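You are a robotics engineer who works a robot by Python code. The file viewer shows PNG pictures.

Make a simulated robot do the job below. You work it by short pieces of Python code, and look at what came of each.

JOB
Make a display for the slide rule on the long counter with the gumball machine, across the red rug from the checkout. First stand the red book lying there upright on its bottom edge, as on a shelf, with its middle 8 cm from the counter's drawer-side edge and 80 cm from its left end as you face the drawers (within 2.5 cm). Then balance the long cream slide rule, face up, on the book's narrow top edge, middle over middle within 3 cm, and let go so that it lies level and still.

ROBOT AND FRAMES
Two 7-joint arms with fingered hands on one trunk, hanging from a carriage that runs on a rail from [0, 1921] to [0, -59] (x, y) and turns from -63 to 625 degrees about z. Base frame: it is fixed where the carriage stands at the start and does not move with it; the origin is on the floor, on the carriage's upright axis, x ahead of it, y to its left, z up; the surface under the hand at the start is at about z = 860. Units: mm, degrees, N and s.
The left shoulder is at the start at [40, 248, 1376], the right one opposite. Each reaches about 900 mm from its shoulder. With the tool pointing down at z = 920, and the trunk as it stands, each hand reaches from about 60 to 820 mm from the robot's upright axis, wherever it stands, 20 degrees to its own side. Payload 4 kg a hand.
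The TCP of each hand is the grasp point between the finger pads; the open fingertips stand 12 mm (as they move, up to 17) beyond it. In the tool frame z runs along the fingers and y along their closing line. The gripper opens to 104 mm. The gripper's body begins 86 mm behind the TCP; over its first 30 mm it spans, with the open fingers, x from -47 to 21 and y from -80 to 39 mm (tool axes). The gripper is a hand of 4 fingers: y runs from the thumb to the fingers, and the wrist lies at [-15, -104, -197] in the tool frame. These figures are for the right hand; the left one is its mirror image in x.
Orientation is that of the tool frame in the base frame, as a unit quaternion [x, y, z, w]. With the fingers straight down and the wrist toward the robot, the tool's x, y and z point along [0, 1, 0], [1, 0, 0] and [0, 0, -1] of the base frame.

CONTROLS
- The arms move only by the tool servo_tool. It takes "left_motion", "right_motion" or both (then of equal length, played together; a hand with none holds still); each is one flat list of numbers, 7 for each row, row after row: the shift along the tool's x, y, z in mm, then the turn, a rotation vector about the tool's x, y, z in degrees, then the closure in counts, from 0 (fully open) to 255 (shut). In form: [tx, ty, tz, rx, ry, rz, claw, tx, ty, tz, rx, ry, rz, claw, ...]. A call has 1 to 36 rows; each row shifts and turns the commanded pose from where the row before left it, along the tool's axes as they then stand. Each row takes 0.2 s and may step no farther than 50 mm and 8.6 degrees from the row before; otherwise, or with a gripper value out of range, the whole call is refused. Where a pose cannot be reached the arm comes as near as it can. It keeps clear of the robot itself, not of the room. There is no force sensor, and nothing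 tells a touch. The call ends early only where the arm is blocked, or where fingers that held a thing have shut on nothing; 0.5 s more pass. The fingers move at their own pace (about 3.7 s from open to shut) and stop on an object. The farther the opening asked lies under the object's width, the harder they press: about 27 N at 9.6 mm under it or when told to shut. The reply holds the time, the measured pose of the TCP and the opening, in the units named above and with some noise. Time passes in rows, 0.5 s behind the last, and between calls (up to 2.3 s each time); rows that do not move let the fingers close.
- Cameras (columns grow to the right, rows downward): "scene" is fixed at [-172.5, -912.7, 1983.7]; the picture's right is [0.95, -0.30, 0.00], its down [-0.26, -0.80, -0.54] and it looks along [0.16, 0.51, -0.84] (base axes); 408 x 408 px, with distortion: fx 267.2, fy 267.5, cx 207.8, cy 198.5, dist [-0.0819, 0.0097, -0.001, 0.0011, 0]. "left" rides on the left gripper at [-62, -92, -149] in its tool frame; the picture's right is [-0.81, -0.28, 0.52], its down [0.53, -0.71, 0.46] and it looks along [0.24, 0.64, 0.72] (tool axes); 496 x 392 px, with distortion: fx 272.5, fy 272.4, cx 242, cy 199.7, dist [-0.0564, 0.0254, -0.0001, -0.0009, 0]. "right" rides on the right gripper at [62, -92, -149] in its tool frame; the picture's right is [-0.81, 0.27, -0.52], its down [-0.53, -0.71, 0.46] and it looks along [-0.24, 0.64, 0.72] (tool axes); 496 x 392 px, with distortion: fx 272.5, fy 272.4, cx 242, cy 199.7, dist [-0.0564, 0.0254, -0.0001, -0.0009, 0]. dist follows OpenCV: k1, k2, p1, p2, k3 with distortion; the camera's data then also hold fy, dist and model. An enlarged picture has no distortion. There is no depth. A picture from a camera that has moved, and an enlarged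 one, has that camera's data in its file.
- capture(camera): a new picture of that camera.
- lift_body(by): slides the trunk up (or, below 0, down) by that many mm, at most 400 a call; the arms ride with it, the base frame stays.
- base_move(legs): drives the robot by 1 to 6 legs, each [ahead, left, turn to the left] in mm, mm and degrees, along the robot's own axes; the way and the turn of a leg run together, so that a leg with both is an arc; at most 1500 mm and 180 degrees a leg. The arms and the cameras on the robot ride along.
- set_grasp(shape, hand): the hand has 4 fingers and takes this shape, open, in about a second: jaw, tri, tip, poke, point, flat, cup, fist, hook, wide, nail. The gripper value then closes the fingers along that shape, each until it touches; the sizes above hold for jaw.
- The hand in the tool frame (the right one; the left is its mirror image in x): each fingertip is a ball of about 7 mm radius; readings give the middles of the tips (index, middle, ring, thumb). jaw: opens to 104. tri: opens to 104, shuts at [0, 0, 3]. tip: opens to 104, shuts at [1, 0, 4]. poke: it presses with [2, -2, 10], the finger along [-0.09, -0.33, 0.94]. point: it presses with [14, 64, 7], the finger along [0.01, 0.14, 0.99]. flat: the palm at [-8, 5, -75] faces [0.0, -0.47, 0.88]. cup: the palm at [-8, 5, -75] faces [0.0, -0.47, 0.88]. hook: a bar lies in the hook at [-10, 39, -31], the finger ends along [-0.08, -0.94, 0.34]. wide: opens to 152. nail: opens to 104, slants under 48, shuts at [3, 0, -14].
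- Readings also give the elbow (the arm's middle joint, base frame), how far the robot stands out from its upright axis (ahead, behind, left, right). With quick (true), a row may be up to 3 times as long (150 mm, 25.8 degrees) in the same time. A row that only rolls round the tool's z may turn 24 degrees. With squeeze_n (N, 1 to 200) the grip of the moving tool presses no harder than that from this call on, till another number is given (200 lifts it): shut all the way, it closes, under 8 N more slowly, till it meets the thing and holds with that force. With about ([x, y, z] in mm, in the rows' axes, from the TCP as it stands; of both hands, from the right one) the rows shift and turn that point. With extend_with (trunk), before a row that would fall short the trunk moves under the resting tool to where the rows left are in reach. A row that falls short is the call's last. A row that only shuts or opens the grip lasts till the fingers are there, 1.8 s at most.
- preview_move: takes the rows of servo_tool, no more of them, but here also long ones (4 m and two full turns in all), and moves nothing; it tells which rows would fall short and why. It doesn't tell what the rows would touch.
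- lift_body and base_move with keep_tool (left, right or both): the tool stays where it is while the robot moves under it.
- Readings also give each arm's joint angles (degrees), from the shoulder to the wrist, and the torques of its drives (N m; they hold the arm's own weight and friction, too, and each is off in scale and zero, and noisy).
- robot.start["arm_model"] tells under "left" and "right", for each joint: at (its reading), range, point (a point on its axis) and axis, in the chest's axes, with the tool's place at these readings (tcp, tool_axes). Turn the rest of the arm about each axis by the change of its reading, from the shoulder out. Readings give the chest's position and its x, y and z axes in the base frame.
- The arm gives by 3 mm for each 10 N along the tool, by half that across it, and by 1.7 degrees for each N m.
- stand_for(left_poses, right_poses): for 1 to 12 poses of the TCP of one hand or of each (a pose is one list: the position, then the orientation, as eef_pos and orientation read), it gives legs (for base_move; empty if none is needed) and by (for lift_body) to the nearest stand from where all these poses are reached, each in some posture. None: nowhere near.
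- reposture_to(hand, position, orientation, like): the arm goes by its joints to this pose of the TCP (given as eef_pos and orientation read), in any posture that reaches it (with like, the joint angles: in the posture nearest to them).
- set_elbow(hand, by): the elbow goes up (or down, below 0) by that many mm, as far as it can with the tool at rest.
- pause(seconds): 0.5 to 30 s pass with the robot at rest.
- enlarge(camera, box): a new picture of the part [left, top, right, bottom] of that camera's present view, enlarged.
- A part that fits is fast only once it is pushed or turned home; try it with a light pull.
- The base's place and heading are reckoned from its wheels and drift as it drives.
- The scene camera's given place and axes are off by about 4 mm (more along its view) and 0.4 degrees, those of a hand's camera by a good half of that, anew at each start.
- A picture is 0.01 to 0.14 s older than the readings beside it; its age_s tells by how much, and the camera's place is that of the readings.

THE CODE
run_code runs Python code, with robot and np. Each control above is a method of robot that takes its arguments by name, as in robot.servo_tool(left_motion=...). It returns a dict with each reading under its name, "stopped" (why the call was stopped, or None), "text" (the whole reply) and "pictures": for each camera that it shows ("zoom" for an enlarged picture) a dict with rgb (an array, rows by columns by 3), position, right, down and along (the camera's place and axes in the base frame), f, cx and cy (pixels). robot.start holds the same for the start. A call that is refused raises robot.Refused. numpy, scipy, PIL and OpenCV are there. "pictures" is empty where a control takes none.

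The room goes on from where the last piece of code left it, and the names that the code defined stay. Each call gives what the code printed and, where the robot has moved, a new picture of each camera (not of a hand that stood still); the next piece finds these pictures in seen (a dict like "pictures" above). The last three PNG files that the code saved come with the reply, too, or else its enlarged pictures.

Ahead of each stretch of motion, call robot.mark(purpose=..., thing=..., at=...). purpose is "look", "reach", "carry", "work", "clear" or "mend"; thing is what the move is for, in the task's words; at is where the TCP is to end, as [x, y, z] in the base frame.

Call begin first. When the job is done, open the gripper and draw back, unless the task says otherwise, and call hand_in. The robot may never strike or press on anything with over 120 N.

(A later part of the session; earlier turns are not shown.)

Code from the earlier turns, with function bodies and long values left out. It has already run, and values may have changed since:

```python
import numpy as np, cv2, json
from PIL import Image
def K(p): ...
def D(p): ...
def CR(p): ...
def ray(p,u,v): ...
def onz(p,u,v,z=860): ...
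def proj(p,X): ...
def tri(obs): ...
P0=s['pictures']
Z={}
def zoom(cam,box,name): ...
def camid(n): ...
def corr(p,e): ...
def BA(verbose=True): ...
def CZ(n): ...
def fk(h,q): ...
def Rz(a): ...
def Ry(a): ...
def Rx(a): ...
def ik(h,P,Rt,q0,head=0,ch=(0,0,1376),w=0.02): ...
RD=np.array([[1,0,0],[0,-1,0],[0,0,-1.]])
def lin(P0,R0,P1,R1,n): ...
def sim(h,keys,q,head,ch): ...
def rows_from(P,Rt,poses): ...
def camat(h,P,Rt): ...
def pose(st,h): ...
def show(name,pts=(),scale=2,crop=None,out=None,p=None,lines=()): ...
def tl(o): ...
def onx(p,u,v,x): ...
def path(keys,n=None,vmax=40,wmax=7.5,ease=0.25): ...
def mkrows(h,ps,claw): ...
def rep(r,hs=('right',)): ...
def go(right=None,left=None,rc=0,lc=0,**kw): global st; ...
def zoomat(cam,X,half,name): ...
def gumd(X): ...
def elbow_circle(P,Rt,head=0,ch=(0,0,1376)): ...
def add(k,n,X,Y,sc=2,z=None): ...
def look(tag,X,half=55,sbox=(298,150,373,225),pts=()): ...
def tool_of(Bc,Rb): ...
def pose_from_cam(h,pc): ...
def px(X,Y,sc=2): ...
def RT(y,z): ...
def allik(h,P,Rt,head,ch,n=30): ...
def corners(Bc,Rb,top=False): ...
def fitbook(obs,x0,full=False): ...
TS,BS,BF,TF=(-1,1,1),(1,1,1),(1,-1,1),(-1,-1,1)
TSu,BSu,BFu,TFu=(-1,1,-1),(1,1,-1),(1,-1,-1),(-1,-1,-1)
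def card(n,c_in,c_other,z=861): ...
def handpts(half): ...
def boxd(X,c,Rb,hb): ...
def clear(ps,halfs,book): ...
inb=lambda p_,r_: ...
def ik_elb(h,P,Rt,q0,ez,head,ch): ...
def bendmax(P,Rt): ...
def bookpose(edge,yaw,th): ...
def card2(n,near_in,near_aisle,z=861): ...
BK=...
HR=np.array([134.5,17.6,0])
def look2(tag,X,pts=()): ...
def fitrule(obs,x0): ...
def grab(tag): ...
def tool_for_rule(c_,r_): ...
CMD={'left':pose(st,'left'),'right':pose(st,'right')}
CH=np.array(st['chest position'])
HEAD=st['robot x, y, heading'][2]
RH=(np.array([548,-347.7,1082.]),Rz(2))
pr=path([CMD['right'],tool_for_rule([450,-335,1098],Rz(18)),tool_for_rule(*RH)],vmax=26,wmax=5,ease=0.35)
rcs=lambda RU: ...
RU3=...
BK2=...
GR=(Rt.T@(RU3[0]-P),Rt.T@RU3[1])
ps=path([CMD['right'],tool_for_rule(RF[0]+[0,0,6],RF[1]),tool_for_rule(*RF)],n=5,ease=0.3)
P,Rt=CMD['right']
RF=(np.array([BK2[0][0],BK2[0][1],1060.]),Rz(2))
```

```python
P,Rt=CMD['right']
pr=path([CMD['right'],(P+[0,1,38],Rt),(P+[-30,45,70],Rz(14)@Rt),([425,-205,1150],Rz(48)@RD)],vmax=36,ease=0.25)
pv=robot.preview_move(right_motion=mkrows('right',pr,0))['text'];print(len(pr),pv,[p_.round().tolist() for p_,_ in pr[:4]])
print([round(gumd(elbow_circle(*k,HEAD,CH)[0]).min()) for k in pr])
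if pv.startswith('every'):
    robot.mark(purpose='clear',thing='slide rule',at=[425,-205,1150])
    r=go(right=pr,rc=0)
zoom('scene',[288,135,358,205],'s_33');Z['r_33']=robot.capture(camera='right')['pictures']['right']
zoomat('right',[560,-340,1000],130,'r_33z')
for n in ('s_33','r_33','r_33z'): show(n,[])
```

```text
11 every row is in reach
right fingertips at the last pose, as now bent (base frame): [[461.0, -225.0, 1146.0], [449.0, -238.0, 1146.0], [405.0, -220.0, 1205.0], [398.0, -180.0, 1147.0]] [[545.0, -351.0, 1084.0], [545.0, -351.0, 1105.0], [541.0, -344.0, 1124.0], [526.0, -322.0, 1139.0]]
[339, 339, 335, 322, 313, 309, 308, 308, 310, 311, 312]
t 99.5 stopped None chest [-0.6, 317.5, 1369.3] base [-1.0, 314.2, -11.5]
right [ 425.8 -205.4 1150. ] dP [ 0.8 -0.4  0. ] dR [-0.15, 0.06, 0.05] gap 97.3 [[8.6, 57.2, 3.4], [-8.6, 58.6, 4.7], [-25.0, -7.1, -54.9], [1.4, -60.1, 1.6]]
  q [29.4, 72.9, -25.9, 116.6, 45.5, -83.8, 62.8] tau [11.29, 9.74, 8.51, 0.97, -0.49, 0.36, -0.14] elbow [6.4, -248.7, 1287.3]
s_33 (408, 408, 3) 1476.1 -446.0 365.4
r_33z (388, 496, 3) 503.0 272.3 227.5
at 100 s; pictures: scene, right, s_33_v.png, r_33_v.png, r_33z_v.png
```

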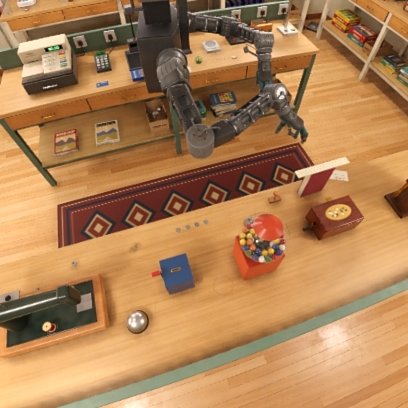

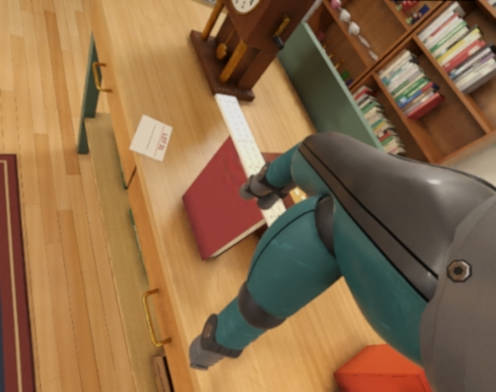

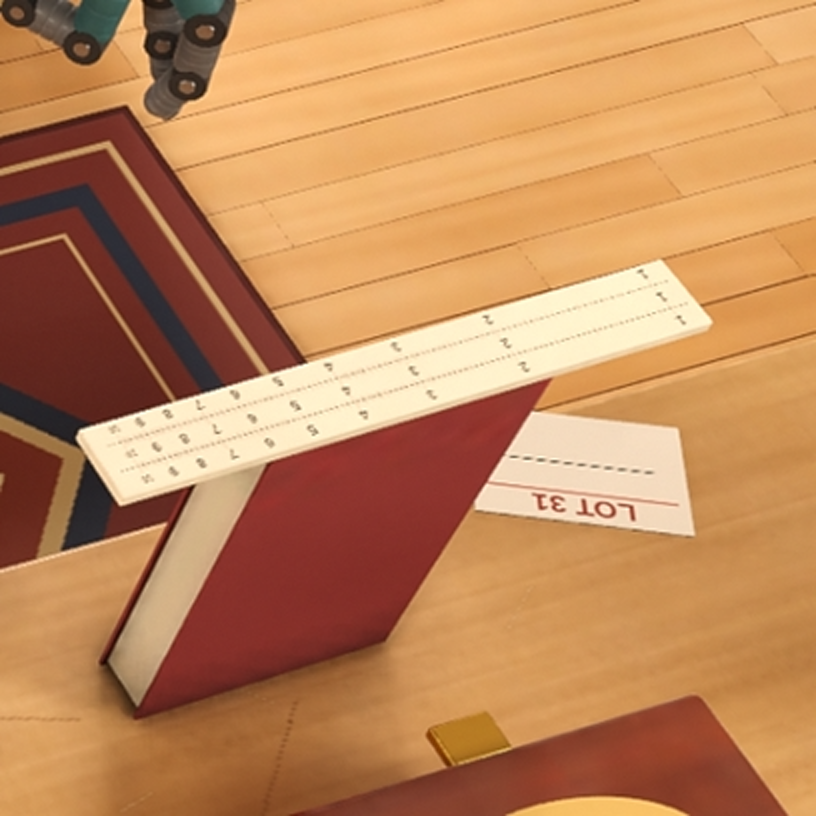

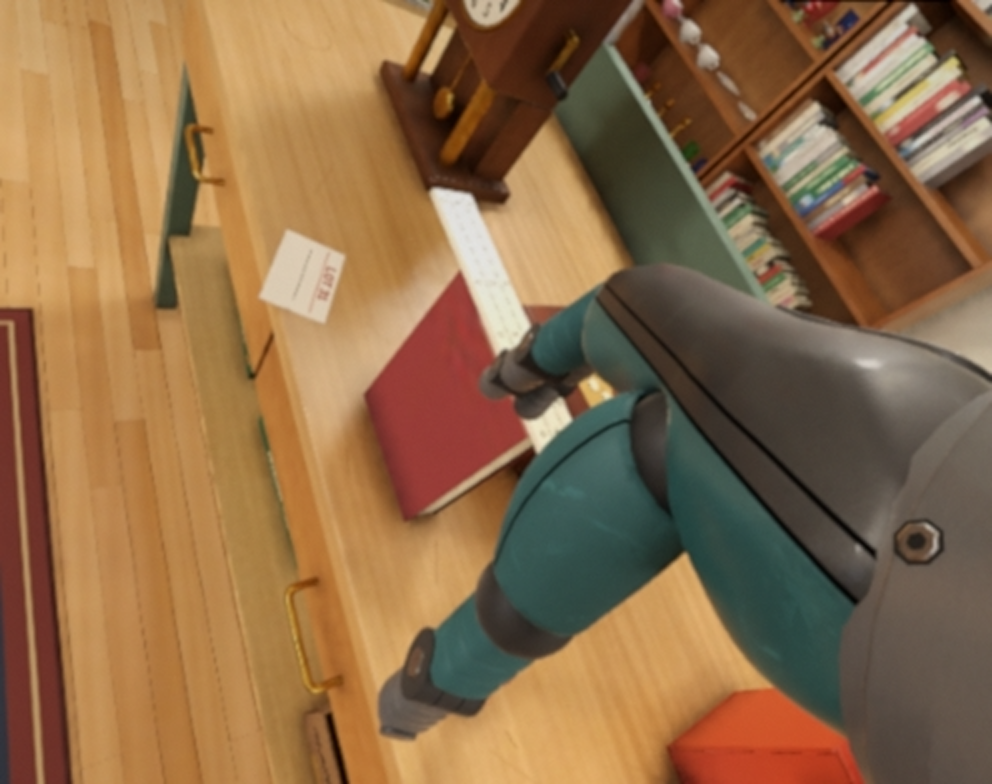

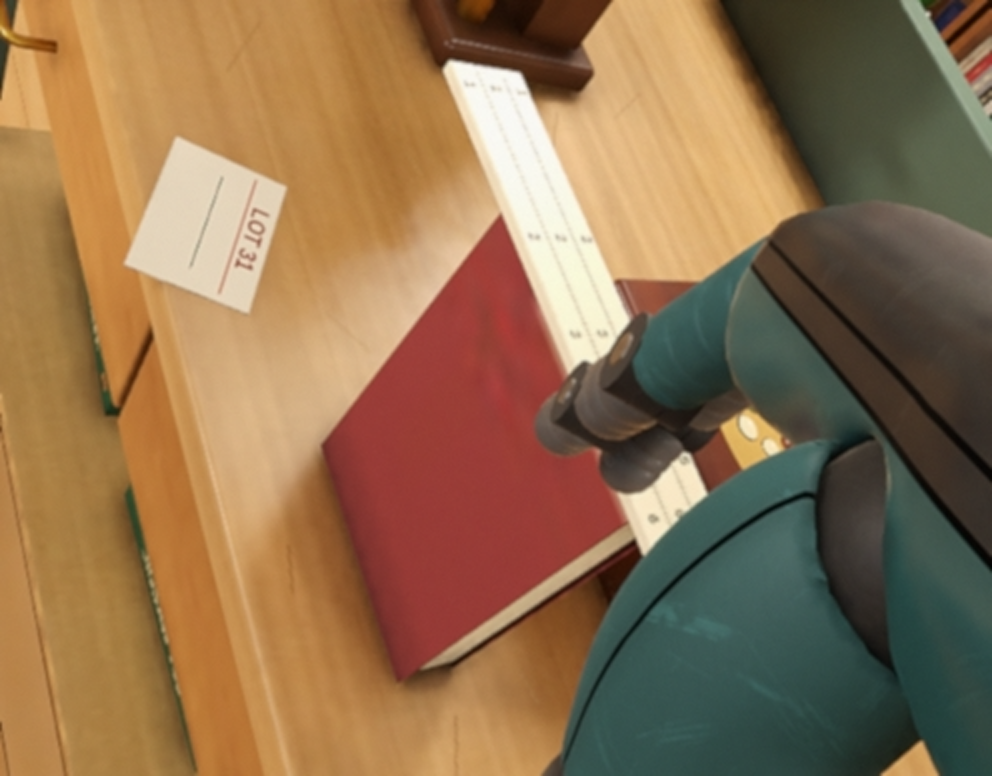

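```python
RU4=fitrule([('s_33',(-1,1),(79,431)),('s_33',(-1,-1),(127,499)),('s_33',(1,1),(661,259)),('s_33',(1,-1),(714,321)),('r_33z',(1,1),(449,60)),('r_33z',(1,-1),(522,72)),('r_32',(1,1),(41,375)),('r_32',(1,-1),(129,306)),('r_32',(-1,1),(757,745))],RF)
BK3=fitbook([('s_33',BFu,(100,662)),('s_33',BF,(137,719)),('s_33',BS,(385,641)),('r_33z',BSu,(321,446)),('r_33z',BFu,(398,682))],BK)
print('from left end',1348-BK3[0][0],'from edge',-268.3-BK3[0][1],'rule offset',RU4[0][:2]-BK3[0][:2])
cs=np.array([onz(CZ('r_33z'),*px(*uv),861) for uv in [(124,263),(178,136),(287,186),(248,313)]]);u=cs[1]+cs[2]-cs[0]-cs[3]
print('card',cs.mean(0),'moved',np.linalg.norm(cs.mean(0)[:2]-[751.5,-338.8]),'yaw',np.degrees(np.arctan2(u[1],u[0])))
now=robot.capture(camera='scene')['pictures']['scene']['rgb'];A0=P0['scene']['rgb']
Image.fromarray(np.hstack([now,np.clip(cv2.absdiff(A0,now).astype(int)*2,0,255).astype(np.uint8)])).resize((1632,816),Image.LANCZOS).save('final.png')
Image.fromarray(np.clip(cv2.absdiff(Z['s_32']['rgb'],Z['s_33']['rgb']).astype(int)*3,0,255).astype(np.uint8)).save('still.png')
```

```text
rule top centre [ 547.2 -348.8 1060.9] yaw,pitch,roll [ 1.3  0.3 -1.1] res [ 0.7  1.  -0.4  0.1 -1.   1.4 -1.1  0.9  0.9 -0.7  0.1 -1.1 -0.8 -0.4 -1.1 -0.7  0.9  1.1]
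book [ 548.  -346.4  957.3] yaw(y axis) -88.7 up [-0.0, 0.0, 1.0] res mm [-0.5  1.2 -1.2  0.4 -1.3 -0.   0.  -1.7 -0.3 -2. ]
from left end 800.0473976122945 from edge 78.10459402156823 rule offset [-0.8 -2.4]
card [ 750.4 -303.5  861. ] moved 35.26592637770137 yaw -27.525958830320917
at 102 s; pictures: final.png, still.png
```

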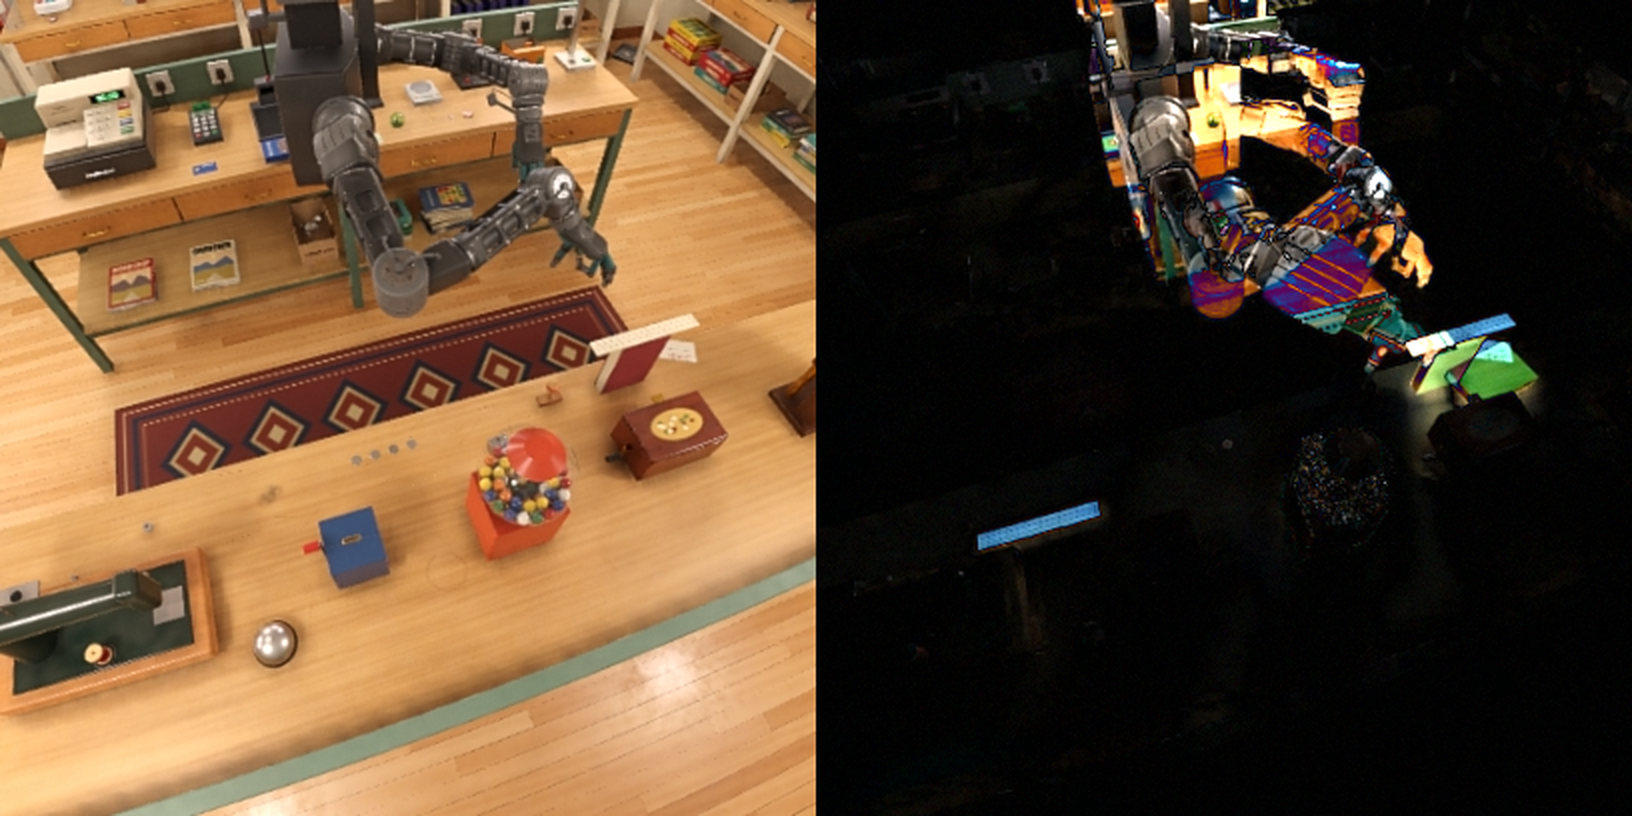

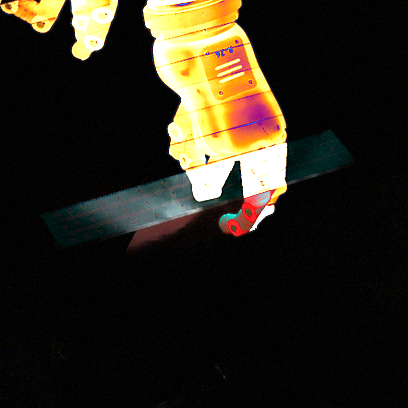

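Request:
hand_in()

```text
Handed in.
```

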